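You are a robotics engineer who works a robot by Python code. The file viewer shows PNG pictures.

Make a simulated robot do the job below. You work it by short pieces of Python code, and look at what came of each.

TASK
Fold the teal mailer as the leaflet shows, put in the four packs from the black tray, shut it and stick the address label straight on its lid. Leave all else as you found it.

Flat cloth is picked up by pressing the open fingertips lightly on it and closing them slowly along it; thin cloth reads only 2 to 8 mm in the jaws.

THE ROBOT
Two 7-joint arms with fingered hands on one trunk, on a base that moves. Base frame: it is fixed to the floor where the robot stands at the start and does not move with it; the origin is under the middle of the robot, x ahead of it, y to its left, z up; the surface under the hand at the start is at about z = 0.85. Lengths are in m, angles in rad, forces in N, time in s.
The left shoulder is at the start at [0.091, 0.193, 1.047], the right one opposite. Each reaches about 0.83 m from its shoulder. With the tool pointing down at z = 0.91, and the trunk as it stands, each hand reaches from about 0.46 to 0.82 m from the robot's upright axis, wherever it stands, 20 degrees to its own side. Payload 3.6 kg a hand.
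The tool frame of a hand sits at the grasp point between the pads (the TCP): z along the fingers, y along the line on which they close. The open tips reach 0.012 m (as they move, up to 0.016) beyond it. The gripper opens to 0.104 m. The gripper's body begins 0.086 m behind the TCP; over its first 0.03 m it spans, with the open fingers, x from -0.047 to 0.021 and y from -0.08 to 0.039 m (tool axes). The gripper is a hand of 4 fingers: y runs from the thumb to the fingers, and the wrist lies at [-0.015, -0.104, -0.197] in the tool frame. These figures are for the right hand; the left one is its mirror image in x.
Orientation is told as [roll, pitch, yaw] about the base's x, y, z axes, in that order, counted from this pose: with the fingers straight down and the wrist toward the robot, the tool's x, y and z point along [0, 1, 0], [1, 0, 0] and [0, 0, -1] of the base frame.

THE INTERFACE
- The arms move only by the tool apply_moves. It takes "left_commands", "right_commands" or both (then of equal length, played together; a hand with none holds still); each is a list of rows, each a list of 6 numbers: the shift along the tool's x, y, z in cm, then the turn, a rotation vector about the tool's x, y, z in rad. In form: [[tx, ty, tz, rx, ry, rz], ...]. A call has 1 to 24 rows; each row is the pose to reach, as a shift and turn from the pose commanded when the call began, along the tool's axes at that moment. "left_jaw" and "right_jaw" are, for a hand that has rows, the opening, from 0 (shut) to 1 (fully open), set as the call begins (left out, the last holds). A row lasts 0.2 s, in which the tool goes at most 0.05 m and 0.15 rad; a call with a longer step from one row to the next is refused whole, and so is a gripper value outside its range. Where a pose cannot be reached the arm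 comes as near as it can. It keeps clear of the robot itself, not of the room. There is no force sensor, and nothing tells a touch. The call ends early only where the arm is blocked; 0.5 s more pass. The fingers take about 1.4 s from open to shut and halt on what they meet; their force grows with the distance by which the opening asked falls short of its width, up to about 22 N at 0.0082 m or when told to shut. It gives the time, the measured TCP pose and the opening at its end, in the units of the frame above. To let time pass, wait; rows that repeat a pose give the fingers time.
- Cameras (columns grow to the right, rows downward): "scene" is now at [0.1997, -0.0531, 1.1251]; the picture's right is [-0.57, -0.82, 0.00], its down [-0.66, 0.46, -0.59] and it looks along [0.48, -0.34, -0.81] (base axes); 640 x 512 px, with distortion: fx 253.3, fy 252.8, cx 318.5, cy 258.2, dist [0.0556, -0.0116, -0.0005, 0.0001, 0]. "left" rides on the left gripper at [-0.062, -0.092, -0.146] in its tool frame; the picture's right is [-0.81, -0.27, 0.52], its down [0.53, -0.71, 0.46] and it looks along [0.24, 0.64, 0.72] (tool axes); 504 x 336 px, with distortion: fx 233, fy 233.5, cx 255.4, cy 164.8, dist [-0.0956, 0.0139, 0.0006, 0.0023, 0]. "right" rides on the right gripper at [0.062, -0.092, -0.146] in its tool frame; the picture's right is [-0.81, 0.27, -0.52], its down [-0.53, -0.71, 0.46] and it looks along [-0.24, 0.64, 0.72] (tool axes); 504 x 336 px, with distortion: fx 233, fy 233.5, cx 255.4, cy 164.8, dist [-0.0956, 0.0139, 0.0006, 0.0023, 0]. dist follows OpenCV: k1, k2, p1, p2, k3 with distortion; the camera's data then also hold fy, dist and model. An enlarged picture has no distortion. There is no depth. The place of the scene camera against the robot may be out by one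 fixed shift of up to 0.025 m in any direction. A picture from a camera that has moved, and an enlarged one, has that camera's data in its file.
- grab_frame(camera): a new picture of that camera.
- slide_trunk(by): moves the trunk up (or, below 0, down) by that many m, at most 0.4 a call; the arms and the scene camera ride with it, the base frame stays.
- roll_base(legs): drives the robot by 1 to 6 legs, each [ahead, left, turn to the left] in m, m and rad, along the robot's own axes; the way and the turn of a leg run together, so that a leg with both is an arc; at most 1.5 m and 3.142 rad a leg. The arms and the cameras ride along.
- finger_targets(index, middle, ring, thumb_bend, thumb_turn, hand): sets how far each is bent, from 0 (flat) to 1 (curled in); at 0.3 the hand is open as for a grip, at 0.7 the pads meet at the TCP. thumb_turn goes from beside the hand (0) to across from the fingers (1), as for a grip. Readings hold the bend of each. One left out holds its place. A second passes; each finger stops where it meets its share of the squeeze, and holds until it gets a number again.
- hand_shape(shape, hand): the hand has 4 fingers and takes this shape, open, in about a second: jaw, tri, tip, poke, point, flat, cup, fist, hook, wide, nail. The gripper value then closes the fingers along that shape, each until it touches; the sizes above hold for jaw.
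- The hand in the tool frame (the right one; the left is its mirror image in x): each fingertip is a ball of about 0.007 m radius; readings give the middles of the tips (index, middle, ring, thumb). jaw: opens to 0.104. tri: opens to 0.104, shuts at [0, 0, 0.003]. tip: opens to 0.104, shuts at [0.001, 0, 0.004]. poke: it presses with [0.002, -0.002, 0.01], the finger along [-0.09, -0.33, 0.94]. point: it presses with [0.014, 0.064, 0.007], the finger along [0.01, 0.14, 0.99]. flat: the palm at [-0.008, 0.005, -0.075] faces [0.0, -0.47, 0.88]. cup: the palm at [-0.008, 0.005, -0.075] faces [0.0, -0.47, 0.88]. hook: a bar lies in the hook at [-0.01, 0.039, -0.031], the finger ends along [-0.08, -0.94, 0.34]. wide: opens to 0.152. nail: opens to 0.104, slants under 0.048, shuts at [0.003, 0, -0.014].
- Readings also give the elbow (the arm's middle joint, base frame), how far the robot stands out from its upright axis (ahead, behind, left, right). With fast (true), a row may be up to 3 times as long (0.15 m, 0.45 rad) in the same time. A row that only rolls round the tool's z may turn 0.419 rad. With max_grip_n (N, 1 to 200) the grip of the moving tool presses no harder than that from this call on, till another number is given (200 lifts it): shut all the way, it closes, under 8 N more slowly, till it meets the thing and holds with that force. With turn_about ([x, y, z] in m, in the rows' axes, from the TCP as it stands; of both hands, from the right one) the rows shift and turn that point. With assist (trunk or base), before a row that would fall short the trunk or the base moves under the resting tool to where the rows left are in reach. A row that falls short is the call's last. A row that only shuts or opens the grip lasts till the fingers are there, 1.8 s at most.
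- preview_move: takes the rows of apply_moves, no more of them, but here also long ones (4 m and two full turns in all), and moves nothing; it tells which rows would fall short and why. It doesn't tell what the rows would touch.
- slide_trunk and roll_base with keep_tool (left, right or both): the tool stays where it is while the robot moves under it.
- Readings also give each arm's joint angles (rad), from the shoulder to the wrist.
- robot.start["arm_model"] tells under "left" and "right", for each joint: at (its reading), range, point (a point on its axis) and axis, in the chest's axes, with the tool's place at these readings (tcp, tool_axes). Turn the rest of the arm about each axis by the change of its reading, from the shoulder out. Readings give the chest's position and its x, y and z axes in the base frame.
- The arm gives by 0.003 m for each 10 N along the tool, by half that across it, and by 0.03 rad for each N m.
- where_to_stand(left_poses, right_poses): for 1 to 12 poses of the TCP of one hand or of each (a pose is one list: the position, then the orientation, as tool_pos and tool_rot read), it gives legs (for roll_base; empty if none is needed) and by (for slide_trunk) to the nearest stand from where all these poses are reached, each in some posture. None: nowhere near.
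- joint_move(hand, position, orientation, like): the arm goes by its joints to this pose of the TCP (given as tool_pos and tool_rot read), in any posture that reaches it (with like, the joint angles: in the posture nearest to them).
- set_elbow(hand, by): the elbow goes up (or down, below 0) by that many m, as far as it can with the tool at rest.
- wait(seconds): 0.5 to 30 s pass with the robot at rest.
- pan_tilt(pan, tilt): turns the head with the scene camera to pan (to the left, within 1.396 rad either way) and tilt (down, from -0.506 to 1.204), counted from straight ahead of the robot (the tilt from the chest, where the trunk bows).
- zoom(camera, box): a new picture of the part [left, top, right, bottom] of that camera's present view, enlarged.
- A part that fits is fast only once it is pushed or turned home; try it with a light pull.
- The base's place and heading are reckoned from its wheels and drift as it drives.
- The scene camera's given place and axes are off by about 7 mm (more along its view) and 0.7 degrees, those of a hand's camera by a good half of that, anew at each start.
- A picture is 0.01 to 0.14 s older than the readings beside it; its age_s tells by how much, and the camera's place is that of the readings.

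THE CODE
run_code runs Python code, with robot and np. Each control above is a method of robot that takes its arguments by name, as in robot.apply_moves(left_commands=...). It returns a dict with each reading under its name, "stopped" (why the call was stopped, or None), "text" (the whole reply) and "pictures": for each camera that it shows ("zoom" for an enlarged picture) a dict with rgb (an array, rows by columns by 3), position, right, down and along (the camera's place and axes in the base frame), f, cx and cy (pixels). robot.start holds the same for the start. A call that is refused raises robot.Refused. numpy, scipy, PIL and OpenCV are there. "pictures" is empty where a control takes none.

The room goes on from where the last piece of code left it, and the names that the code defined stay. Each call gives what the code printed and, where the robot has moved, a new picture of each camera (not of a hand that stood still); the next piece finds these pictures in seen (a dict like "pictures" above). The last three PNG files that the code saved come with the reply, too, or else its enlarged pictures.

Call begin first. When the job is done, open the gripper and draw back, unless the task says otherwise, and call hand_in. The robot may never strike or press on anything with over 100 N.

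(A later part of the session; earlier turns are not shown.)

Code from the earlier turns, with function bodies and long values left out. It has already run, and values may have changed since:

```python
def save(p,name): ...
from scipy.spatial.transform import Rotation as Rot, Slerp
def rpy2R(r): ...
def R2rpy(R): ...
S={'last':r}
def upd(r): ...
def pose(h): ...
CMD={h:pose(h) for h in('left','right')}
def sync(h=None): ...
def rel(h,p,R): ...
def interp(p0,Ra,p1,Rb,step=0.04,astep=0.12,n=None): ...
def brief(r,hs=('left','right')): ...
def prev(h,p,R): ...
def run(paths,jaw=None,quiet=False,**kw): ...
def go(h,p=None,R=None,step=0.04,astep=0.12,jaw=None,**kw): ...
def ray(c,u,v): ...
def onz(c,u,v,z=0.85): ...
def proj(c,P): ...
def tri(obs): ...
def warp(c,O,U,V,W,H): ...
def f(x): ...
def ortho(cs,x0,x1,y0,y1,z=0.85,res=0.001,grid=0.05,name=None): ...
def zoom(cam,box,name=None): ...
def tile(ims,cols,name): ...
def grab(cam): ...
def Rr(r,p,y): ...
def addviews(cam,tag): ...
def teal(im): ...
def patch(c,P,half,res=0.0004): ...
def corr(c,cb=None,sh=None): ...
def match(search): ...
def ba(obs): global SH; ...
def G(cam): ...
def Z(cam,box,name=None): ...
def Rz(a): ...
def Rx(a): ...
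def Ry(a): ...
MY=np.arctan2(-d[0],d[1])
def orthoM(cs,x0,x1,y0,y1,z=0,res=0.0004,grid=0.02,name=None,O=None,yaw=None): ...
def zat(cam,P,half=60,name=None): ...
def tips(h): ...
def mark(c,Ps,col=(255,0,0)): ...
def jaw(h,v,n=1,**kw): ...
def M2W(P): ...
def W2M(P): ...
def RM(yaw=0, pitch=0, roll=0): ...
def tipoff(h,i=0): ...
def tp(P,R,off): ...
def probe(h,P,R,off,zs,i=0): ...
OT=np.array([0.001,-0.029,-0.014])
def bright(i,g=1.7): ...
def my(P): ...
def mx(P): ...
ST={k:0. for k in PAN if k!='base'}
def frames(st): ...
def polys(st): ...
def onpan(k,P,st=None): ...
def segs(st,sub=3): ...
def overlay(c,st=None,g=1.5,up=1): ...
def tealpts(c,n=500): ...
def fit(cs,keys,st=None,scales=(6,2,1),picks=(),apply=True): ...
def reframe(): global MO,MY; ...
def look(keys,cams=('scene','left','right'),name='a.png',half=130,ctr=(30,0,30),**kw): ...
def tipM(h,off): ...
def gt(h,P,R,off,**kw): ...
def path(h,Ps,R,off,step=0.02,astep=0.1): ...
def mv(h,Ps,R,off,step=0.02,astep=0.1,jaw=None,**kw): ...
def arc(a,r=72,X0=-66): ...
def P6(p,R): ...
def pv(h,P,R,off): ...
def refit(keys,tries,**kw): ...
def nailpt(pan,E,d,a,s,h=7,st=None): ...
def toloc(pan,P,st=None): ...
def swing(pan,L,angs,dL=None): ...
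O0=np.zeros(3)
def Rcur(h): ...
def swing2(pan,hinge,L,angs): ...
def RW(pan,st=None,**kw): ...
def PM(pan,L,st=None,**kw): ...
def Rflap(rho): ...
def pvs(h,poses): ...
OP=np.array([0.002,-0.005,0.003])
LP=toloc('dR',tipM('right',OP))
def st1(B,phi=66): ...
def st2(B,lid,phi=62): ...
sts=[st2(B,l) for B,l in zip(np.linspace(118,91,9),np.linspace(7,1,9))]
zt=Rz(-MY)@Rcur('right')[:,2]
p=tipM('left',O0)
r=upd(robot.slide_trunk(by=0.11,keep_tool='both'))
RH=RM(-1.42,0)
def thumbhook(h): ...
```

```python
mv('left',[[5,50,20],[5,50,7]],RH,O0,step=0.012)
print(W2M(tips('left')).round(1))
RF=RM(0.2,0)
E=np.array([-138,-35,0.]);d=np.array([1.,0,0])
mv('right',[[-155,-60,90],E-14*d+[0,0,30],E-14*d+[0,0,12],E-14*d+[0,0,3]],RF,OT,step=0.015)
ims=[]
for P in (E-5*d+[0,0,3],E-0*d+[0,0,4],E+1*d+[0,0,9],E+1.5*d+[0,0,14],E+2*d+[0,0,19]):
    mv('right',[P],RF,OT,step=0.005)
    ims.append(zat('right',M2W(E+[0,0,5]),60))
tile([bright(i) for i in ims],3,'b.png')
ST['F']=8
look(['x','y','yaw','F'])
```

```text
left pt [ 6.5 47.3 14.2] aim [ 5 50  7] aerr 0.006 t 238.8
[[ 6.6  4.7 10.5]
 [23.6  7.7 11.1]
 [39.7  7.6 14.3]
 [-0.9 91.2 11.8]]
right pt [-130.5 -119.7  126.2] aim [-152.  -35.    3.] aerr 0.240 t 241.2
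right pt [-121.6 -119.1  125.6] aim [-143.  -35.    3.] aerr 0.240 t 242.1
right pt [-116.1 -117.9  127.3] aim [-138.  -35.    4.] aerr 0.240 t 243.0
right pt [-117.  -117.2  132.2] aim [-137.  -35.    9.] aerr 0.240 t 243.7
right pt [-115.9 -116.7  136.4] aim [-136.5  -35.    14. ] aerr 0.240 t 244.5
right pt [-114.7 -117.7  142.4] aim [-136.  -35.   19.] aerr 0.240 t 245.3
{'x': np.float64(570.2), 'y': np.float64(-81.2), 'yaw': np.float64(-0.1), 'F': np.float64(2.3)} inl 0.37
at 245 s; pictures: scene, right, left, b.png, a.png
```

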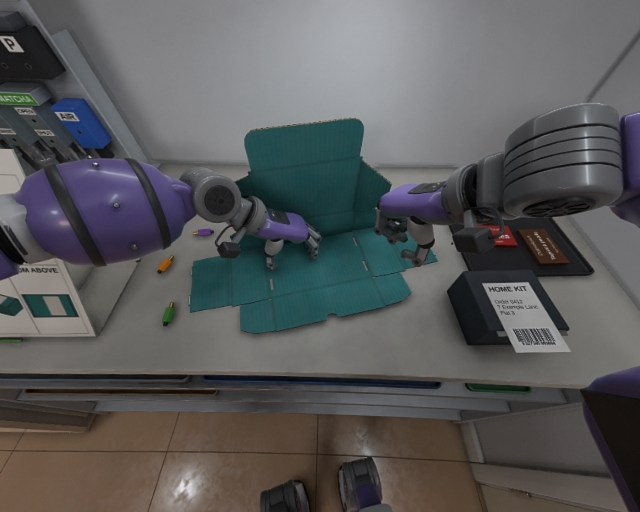

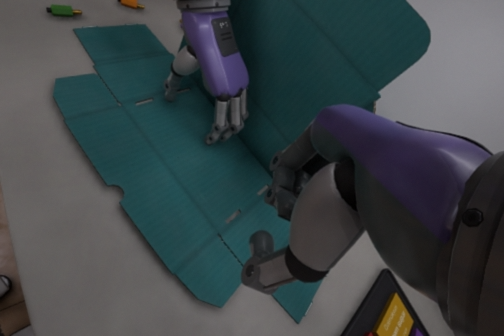

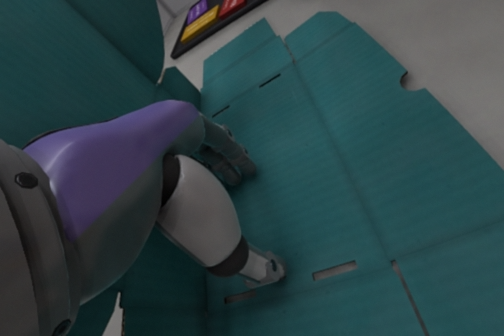

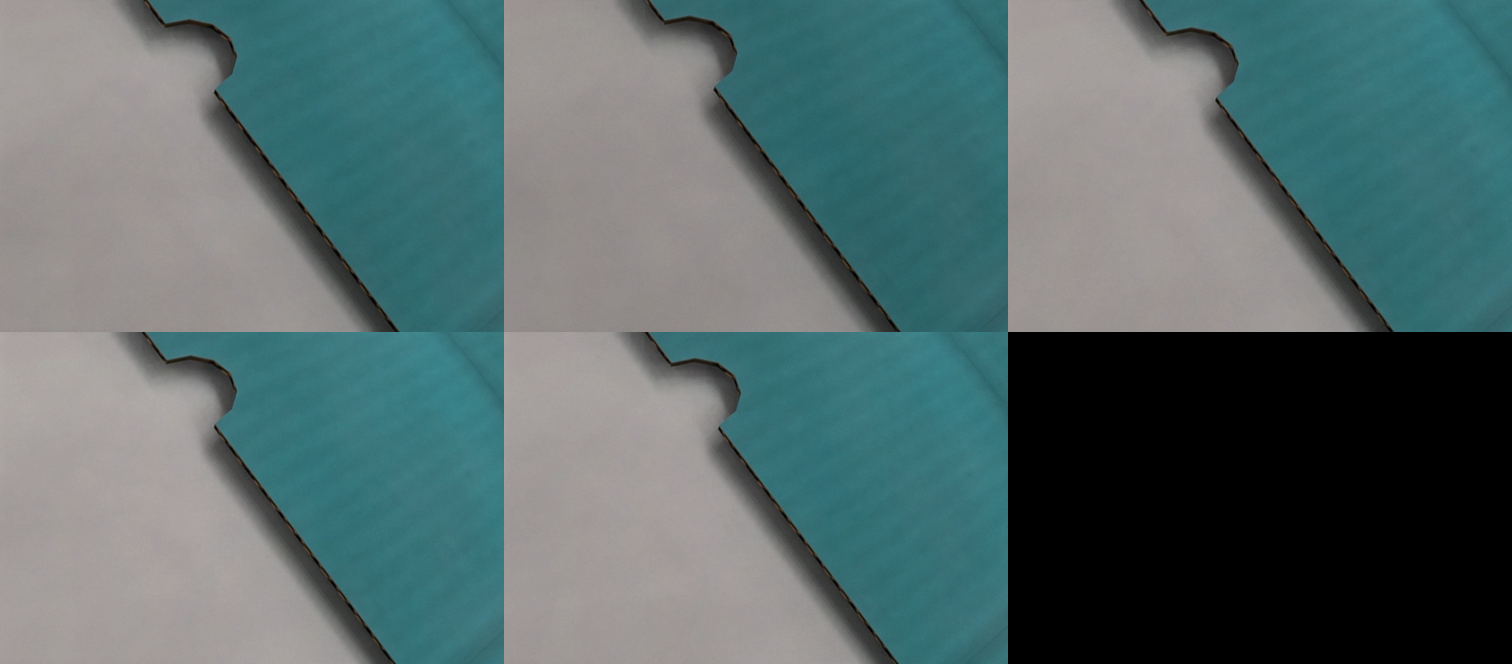

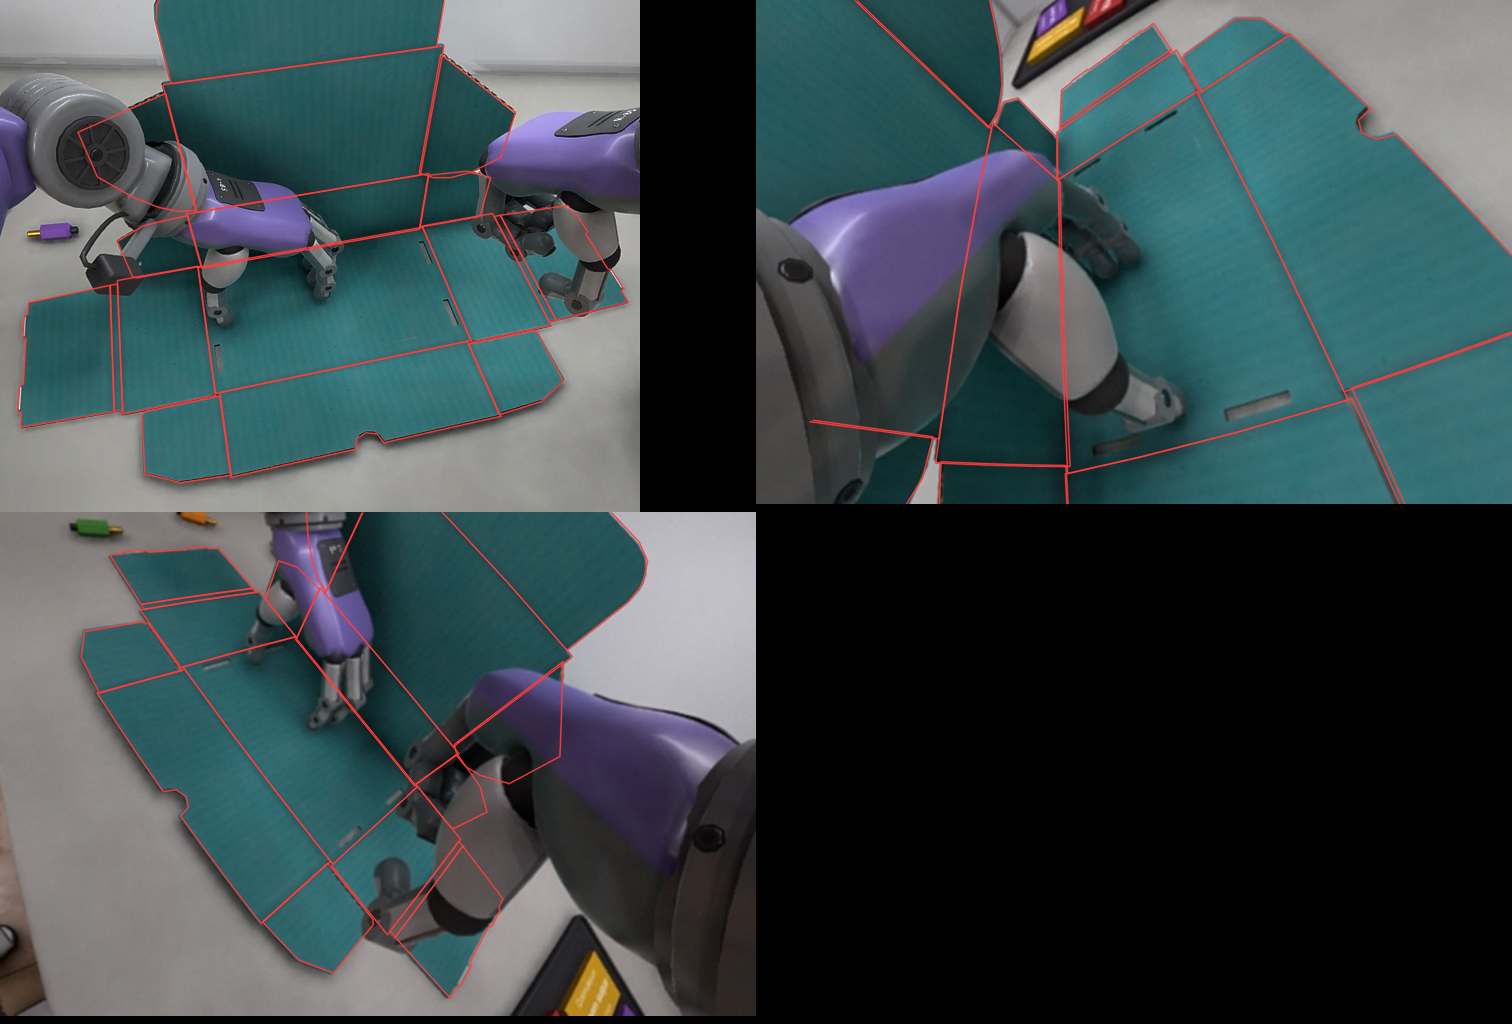

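```python
class Short(Exception): pass
def run(paths,jaw=None,quiet=False,**kw):
    n=max(len(v) for v in paths.values())
    paths={h:list(v)+[v[-1]]*(n-len(v)) for h,v in paths.items()}
    i=0;r=None
    while i<n:
        j=min(n,i+24)
        a={h+'_commands':[rel(h,*q) for q in v[i:j]] for h,v in paths.items()}
        if jaw is not None and i==0:
            for h in paths:
                jv=jaw.get(h) if isinstance(jaw,dict) else jaw
                if jv is not None: a[h+'_jaw']=jv
        r=upd(robot.apply_moves(**a,**kw))
        extra=[l for l in r['text'].split('\n') if not l.startswith(('time_s','left_','right_','trunk travel','robot x','stands out','chest ','head pan','left joints allow','right joints allow'))]
        bad=r['stopped'] or any('short' in l or 'commanded pose is now' in l for l in extra) or any(np.linalg.norm(pose(h)[0]-v[j-1][0])>0.02 for h,v in paths.items())
        if extra: print('NOTE',extra)
        if bad:
            for h in paths: sync(h)
            brief(r,list(paths))
            raise Short(str(r['stopped']))
        for h,v in paths.items(): CMD[h]=(np.array(v[j-1][0]),v[j-1][1])
        i=j
    if not quiet:
        for h in paths: print(h,'at',W2M(pose(h)[0]).round(1))
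    return r
sync('right');brief(S['last'])
for yaw in (0.2,0.4,0.6):
  for P in ([-152,-35,3],[-152,-35,60],[-130,-70,50],[-80,-70,68]):
    print(yaw,P,pv('right',P,RM(yaw),OT))
```

```text
left pos [ 0.5764 -0.0324  0.8649] rot [ 0.001 -0.002 -1.423] gap 0.0701 elbow [0.4274, 0.3069, 1.1445] q [1.742, 0.464, -1.73, 1.529, 1.66, -0.696, -0.487]
right pos [ 0.4818 -0.1868  0.9789] rot [0.005 0.    0.437] gap 0.017 elbow [0.2471, -0.4901, 1.2353] q [-0.833, 1.819, 1.035, 2.461, 0.944, -0.911, 0.918]
0.2 [-152, -35, 3] every row is in reach
0.2 [-152, -35, 60] right hand would fall short: row 1 (row 1: joint 4 at its end (1 is at the shoulder); short by 0.078 m and 0.175 rad; the last pose is in reach with the trunk moved by 0.05 m; with assist the robot looks for a place from which the rows are in reach)
0.2 [-130, -70, 50] every row is in reach
0.2 [-80, -70, 68] every row is in reach
0.4 [-152, -35, 3] every row is in reach
0.4 [-152, -35, 60] right hand would fall short: row 1 (row 1: joint 4 at its end (1 is at the shoulder); short by 0.061 m and 0.017 rad; another posture of the arm reaches the last pose; with assist the robot looks for a place from which the rows are in reach)
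0.4 [-130, -70, 50] every row is in reach
0.4 [-80, -70, 68] every row is in reach
0.6 [-152, -35, 3] every row is in reach
0.6 [-152, -35, 60] every row is in reach
0.6 [-130, -70, 50] every row is in reach
0.6 [-80, -70, 68] every row is in reach
at 245 s; pictures: scene
```

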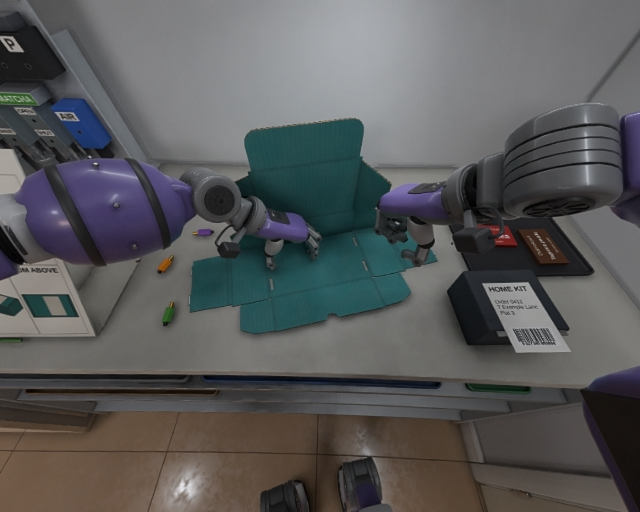

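```python
RF=RM(0.5,0)
E=np.array([-138,-40,0.]);d=np.array([1.,0,0])
pts=[[-115,-80,70],[-140,-50,35],E-14*d+[0,0,14],E-14*d+[0,0,3]]
print(pvs('right',[tp(P,RF,OT) for P in pts+[[-130,-40,45],[-110,-40,65]]]))
mv('right',pts,RF,OT,step=0.015)
ims=[]
for P in (E-5*d+[0,0,3],E-0*d+[0,0,4],E+1*d+[0,0,9],E+1.5*d+[0,0,14],E+2*d+[0,0,19]):
    mv('right',[P],RF,OT,step=0.005)
    ims.append(zat('right',M2W(E+[0,0,5]),60))
tile([bright(i) for i in ims],3,'b.png')
ST['F']=8
look(['x','y','yaw','F'])
```

```text
every row is in reach
right pt [-153.9  -37.8    6.2] aim [-152.  -40.    3.] aerr 0.002 t 248.4
right pt [-145.3  -37.3    6.5] aim [-143.  -40.    3.] aerr 0.003 t 249.3
right pt [-141.1  -37.8    7.2] aim [-138.  -40.    4.] aerr 0.004 t 250.2
right pt [-140.1  -38.9    9.8] aim [-137.  -40.    9.] aerr 0.003 t 251.1
right pt [-137.5  -40.1   13. ] aim [-136.5  -40.    14. ] aerr 0.003 t 251.8
right pt [-139.4  -40.3   18. ] aim [-136.  -40.   19.] aerr 0.002 t 252.7
{'x': np.float64(571.9), 'y': np.float64(-80.8), 'yaw': np.float64(0.7), 'F': np.float64(11.5)} inl 0.33
at 253 s; pictures: scene, right, left, b.png, a.png
```

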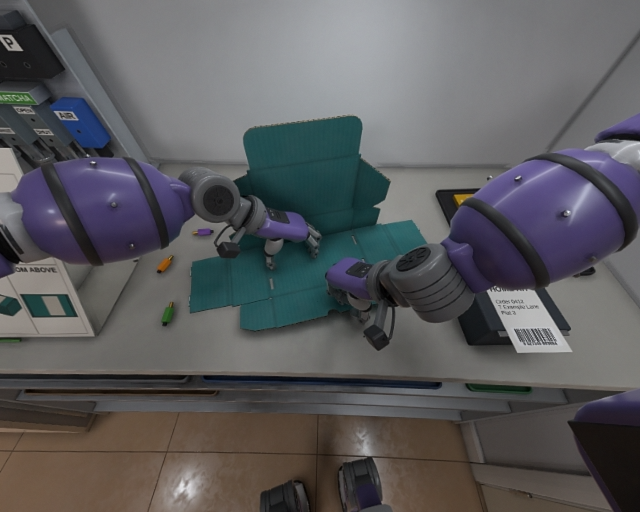

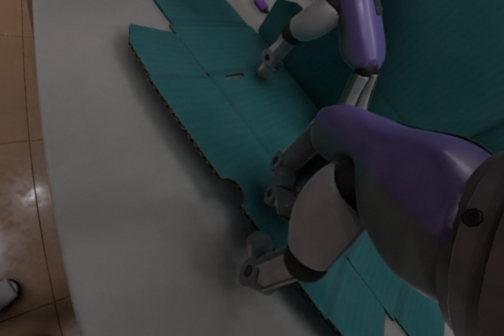

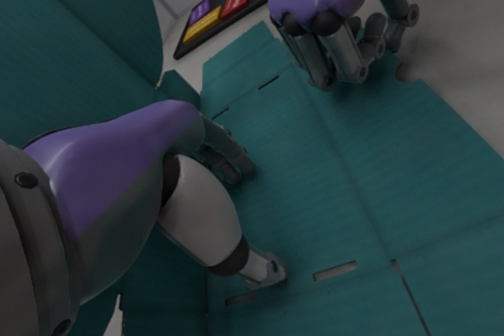

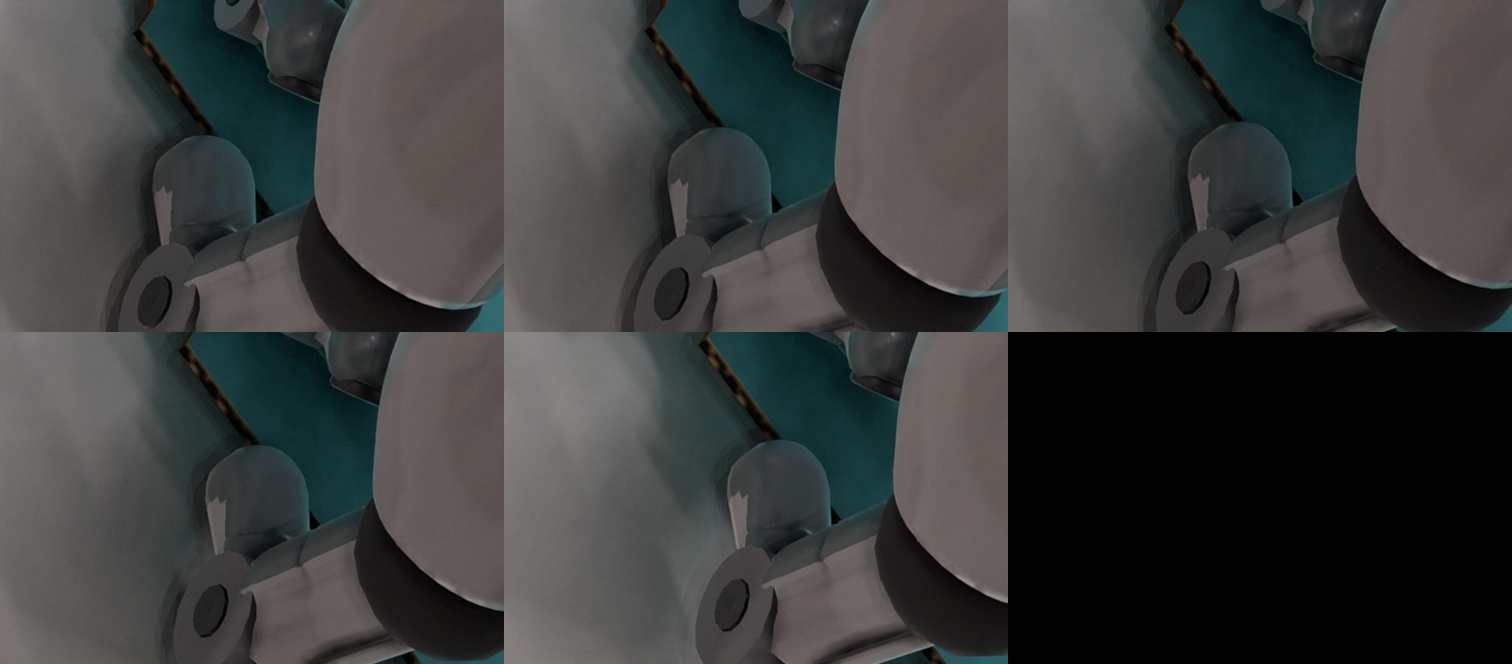

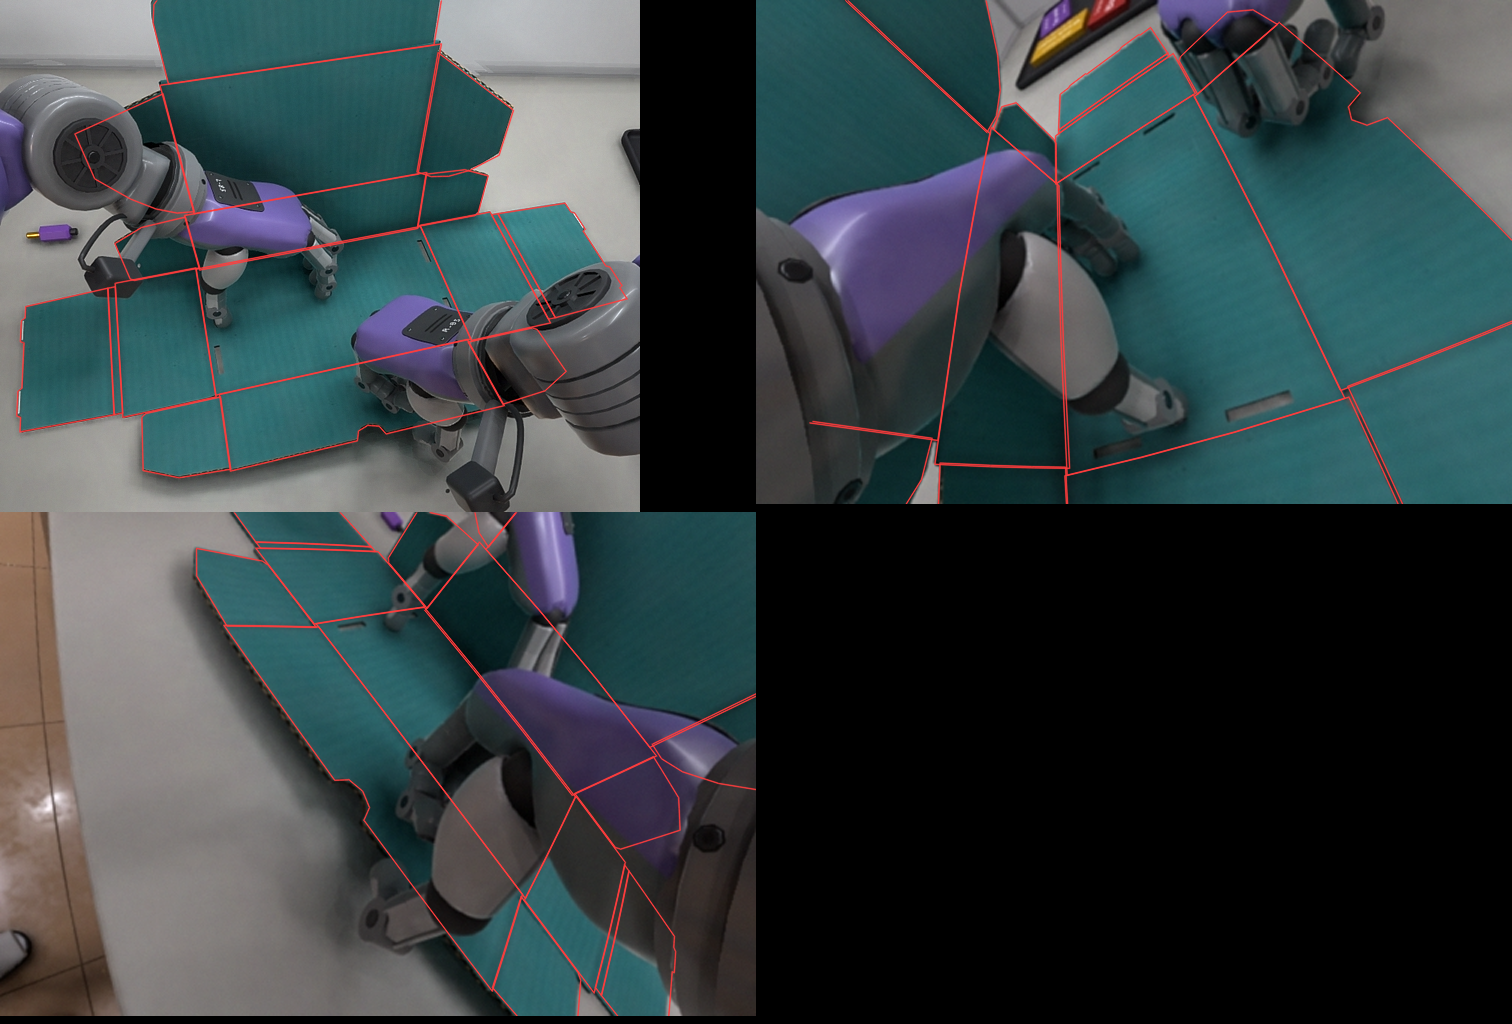

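```python
reframe()
L=toloc('F',tipM('right',OT));print(L)
mv('right',swing('F',L,np.arange(14,57,3.),dL=[-3,0,1]),RF,OT,step=0.005)
ST['F']=55
look(['x','y','yaw','F'],name='b.png')
p=tipM('right',OT)
mv('right',[p+[-10,-8,8],p+[-22,-35,8]],RF,OT,step=0.008)
ST['F']=25
refit(['x','y','yaw','F'],[{'F':range(-24,13,4)}]);reframe()
```

```text
[-140.7126  -37.9094    3.3785]
right pt [-107.   -38.4   66.9] aim [-105.   -37.9   67.2] aerr 0.003 t 256.2
{'x': np.float64(574.3), 'y': np.float64(-81.7), 'yaw': np.float64(1.7), 'F': np.float64(58.1)} inl 0.31
right pt [-128.9  -72.3   74.3] aim [-127.   -72.9   75.2] aerr 0.004 t 257.9
{'x': np.float64(575.7), 'y': np.float64(-81.4), 'yaw': np.float64(1.9), 'F': np.float64(24.9)} inl 0.31
at 258 s; pictures: scene, right, left, b.png, a.png
```

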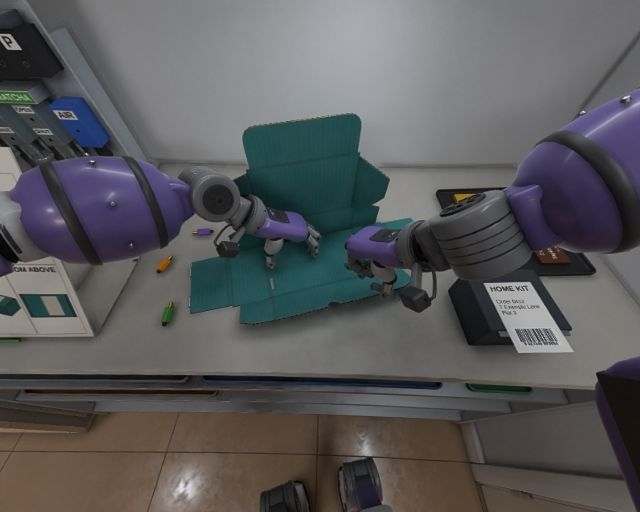

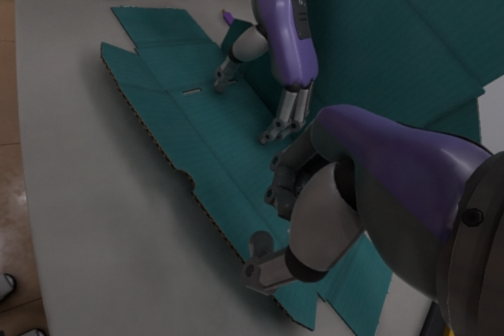

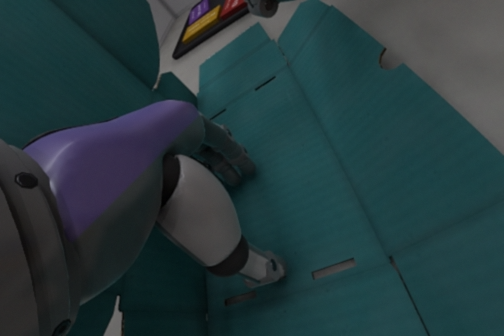

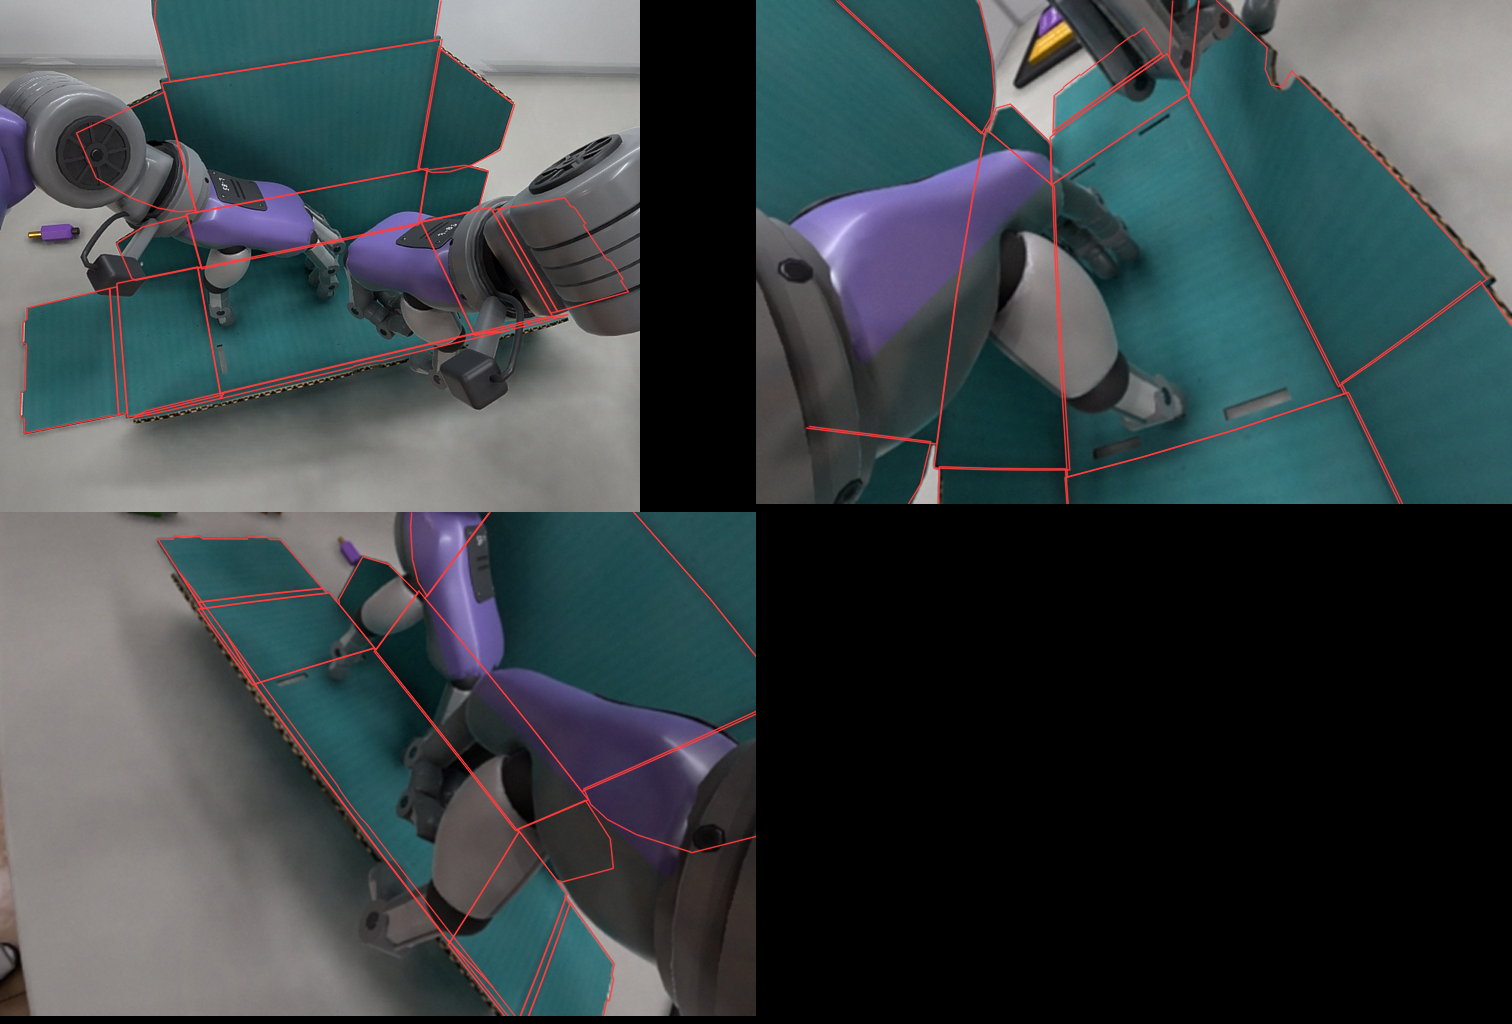

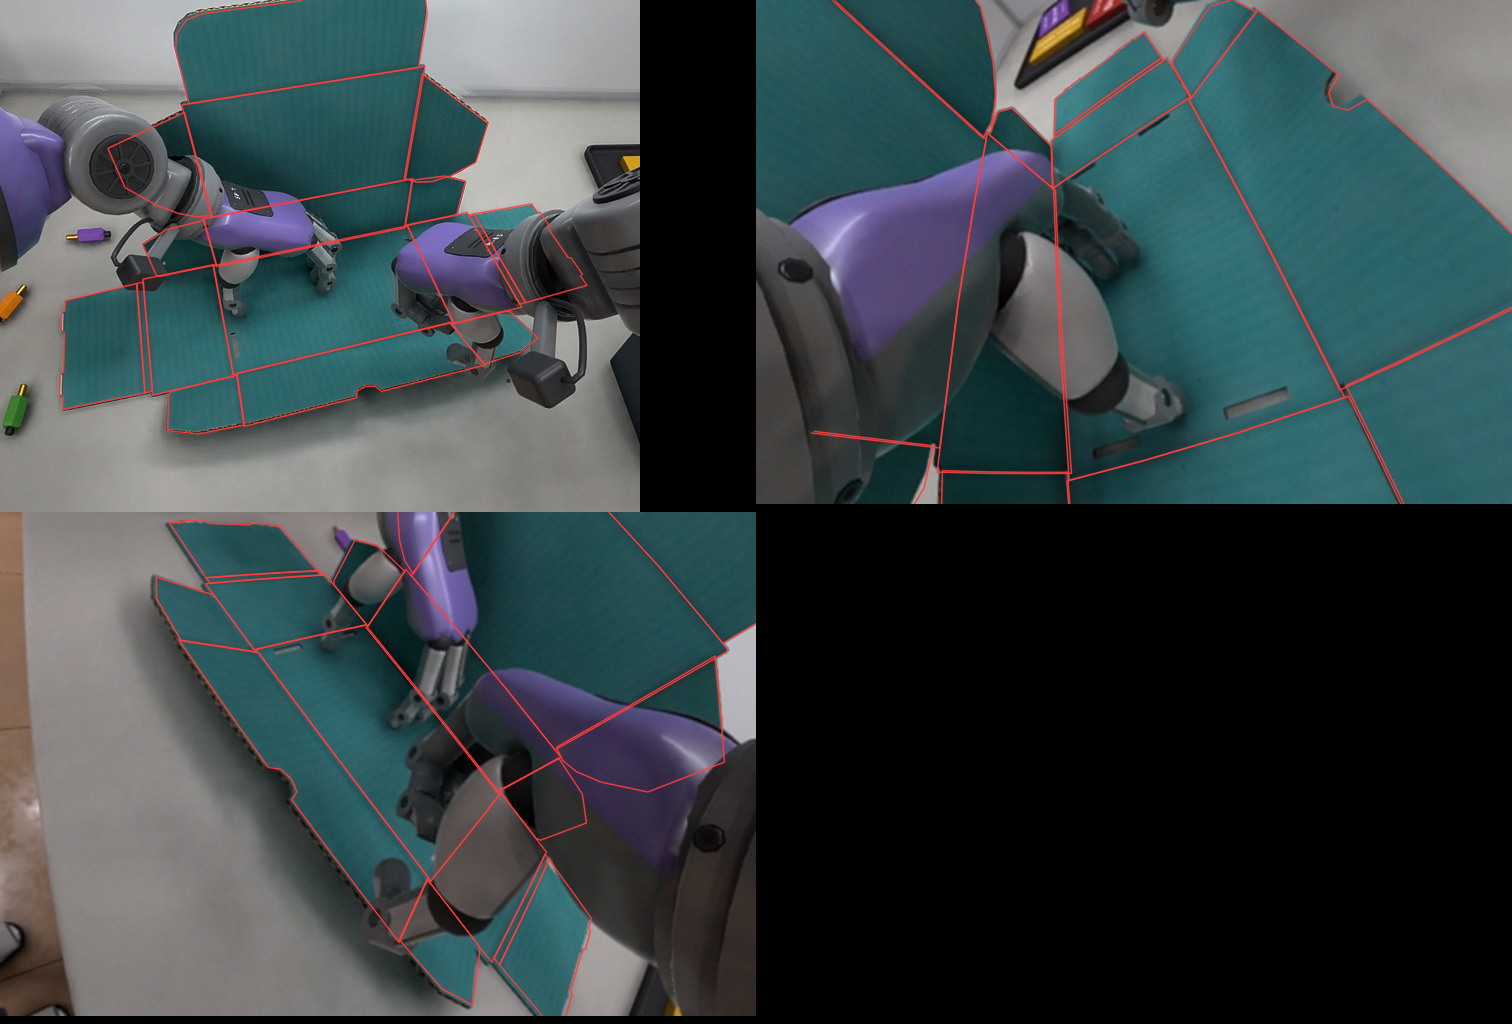

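```python
RF=RM(0.35,0)
Yf=-80
pts=[PM('F',[-153,Yf,15]),PM('F',[-153,Yf,-11]),PM('F',[-129,Yf,-10])]
L=np.array([-129,Yf,-9.])
sw=swing('F',L,np.arange(30,101,5.))
print(np.round(pts),pvs('right',[tp(P,RF,OT) for P in pts+sw]))
mv('right',pts,RF,OT,step=0.008)
mv('right',sw,RF,OT,step=0.008)
ST['F']=100
refit(['x','y','yaw','F'],[{'F':range(-12,13,4)}]);reframe()
```

```text
[[-138.  -80.   51.]
 [-149.  -80.   27.]
 [-127.  -80.   18.]] every row is in reach
right pt [-128.1  -80.9   17.8] aim [-126.9  -80.    18.1] aerr 0.005 t 260.7
right pt [-64.3 -79.2  62.5] aim [-62.9 -80.   63.2] aerr 0.002 t 264.2
{'x': np.float64(580.2), 'y': np.float64(-81.7), 'yaw': np.float64(5.5), 'F': np.float64(87.7)} inl 0.28
at 264 s; pictures: scene, right, a.png
```

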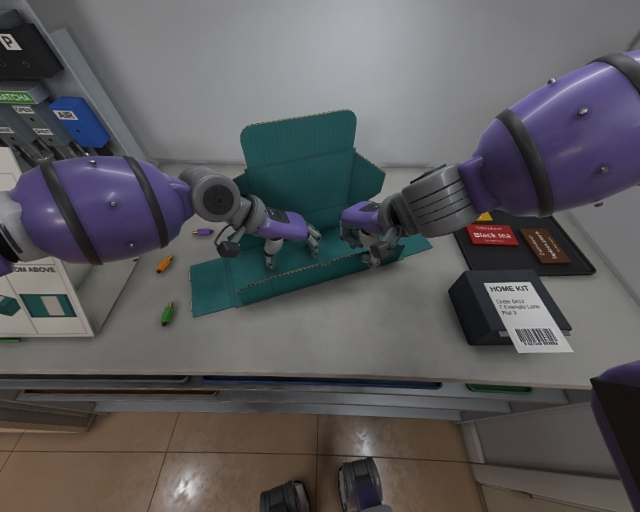

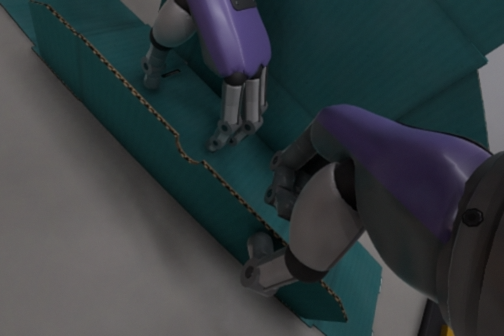

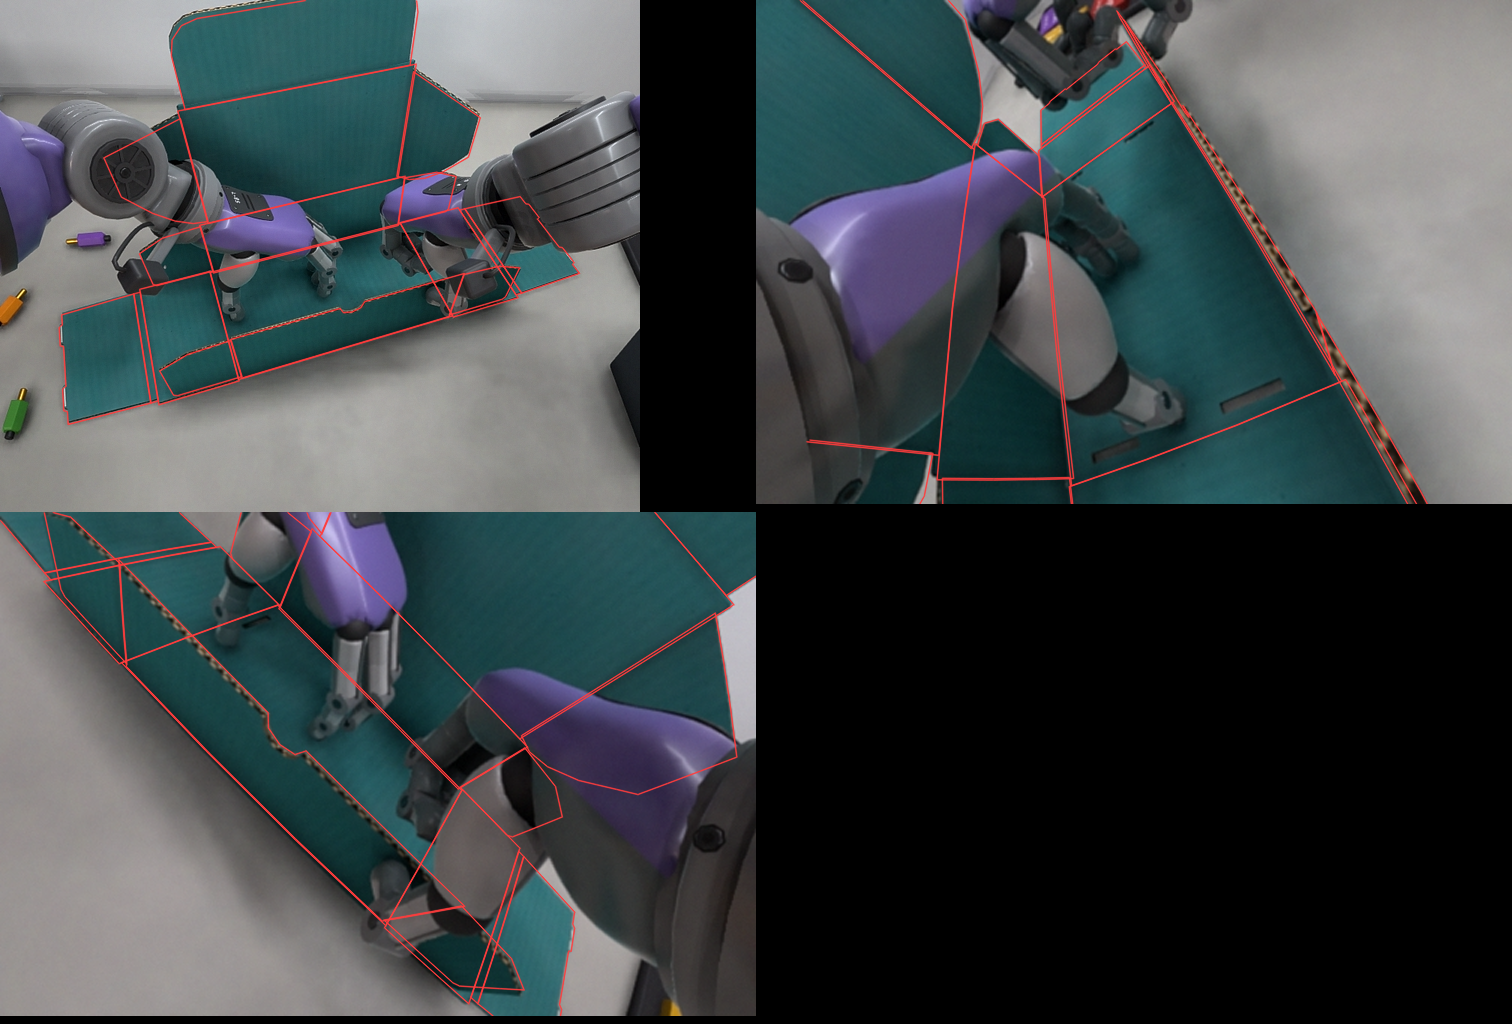

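```python
p,R=CMD['left']
R2=R@Rot.from_rotvec([0.04,0,0]).as_matrix()
print((R2@[0,0.043,0])[2])
go('left',p+[0,0,-0.001],R2)
print(W2M(tips('left')).round(1))
L=toloc('F',tipM('right',OT));print(L)
mv('right',swing('F',L,np.arange(92,119,4.)),Rcur('right'),OT,step=0.008)
ST['F']=114
refit(['x','y','yaw','F'],[{'F':range(-12,13,4)}]);reframe()
```

```text
-0.0017195413700252689
left at [ 3.7 46.9 13.9]
[[ 0.1  4.3  8.7]
 [16.8  4.8  9.8]
 [33.2  4.3 13.2]
 [ 0.7 90.7 11.7]]
[-129.6343  -75.1361   -4.8708]
right pt [-42.2 -74.6  60.1] aim [-41.6 -75.1  58.7] aerr 0.006 t 266.7
{'x': np.float64(581.2), 'y': np.float64(-82.2), 'yaw': np.float64(5.4), 'F': np.float64(118.7)} inl 0.35
at 267 s; pictures: scene, right, a.png
```

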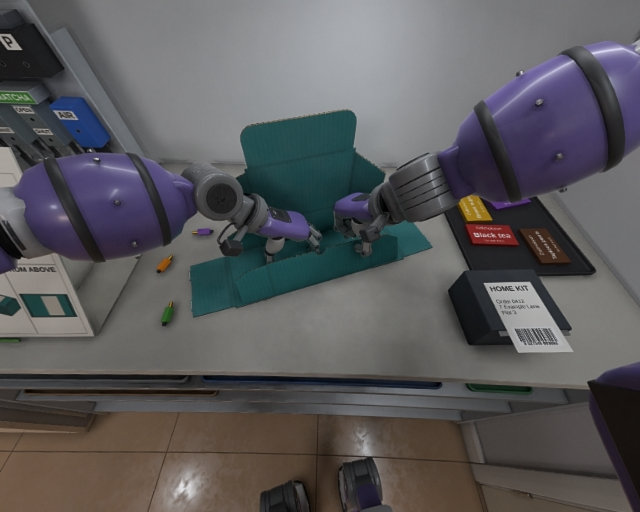

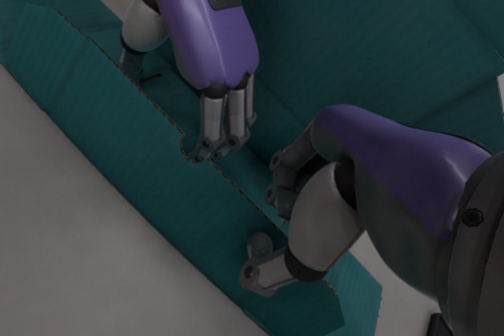

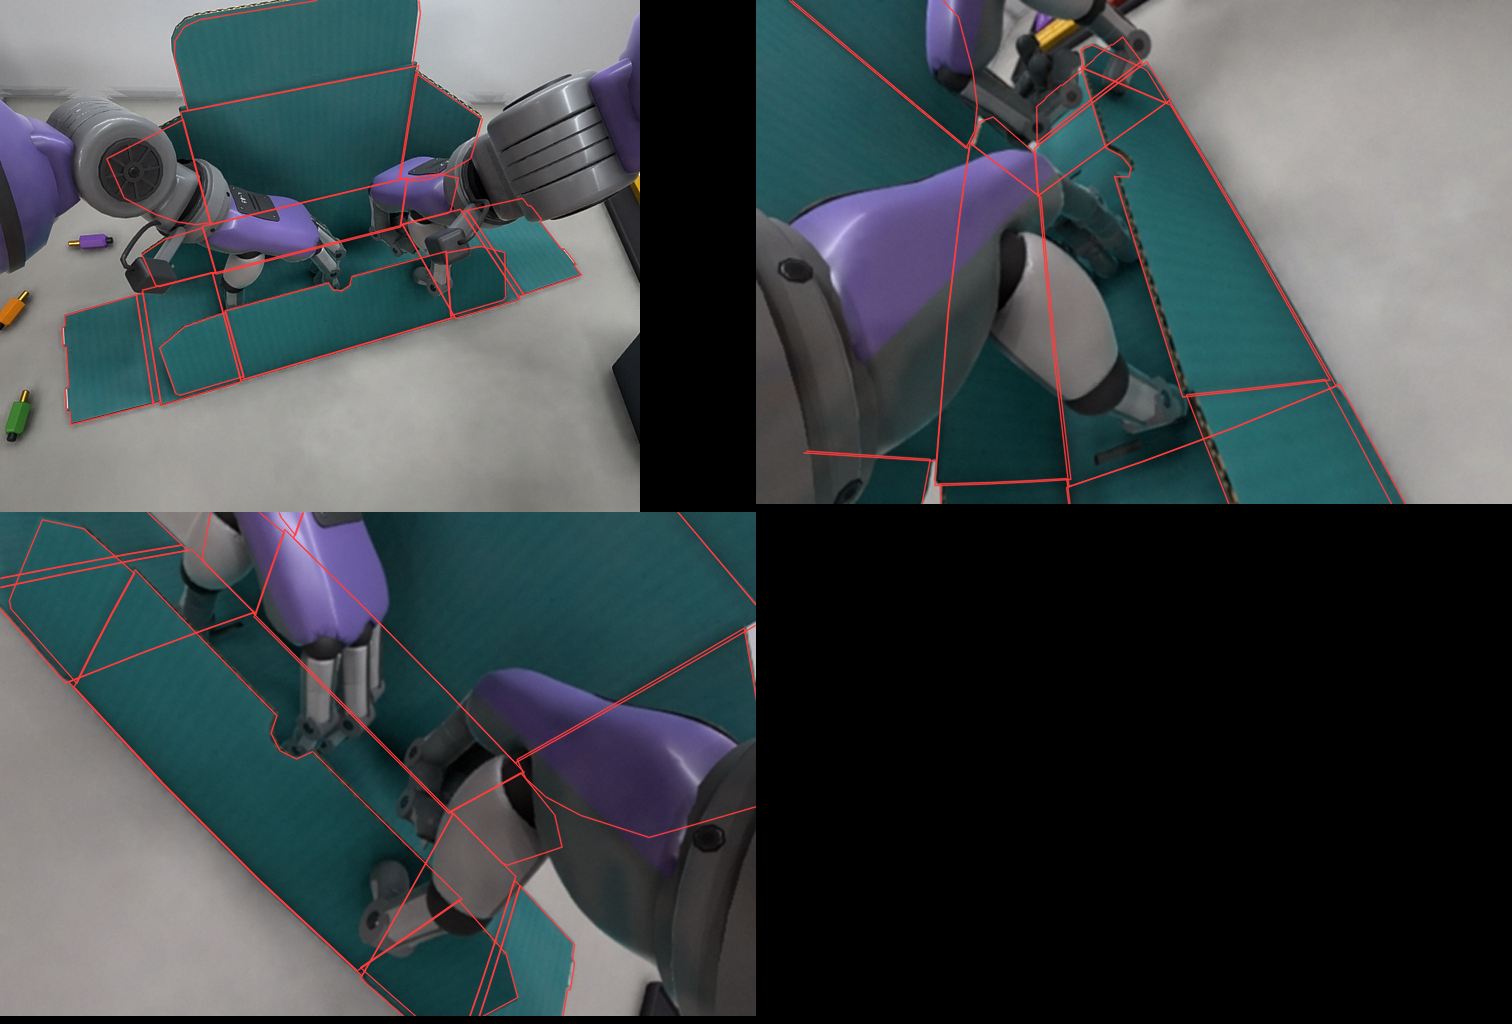

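```python
L=toloc('F',tipM('right',OT))
mv('right',swing('F',L,np.arange(112,75,-6.))+[[-100,-85,75],[-100,-130,110]],Rcur('right'),OT,step=0.012)
ST['F']=90
refit(['x','y','yaw','F','B','lid'],[{'F':range(-12,13,4)}]);reframe()
```

```text
right pt [-101.6 -129.1  110.3] aim [-100 -130  110] aerr 0.002 t 270.0
{'x': np.float64(581.1), 'y': np.float64(-81.5), 'yaw': np.float64(5.2), 'F': np.float64(77.8), 'B': np.float64(89.9), 'lid': np.float64(2.4)} inl 0.41
at 270 s; pictures: scene, right, a.png
```

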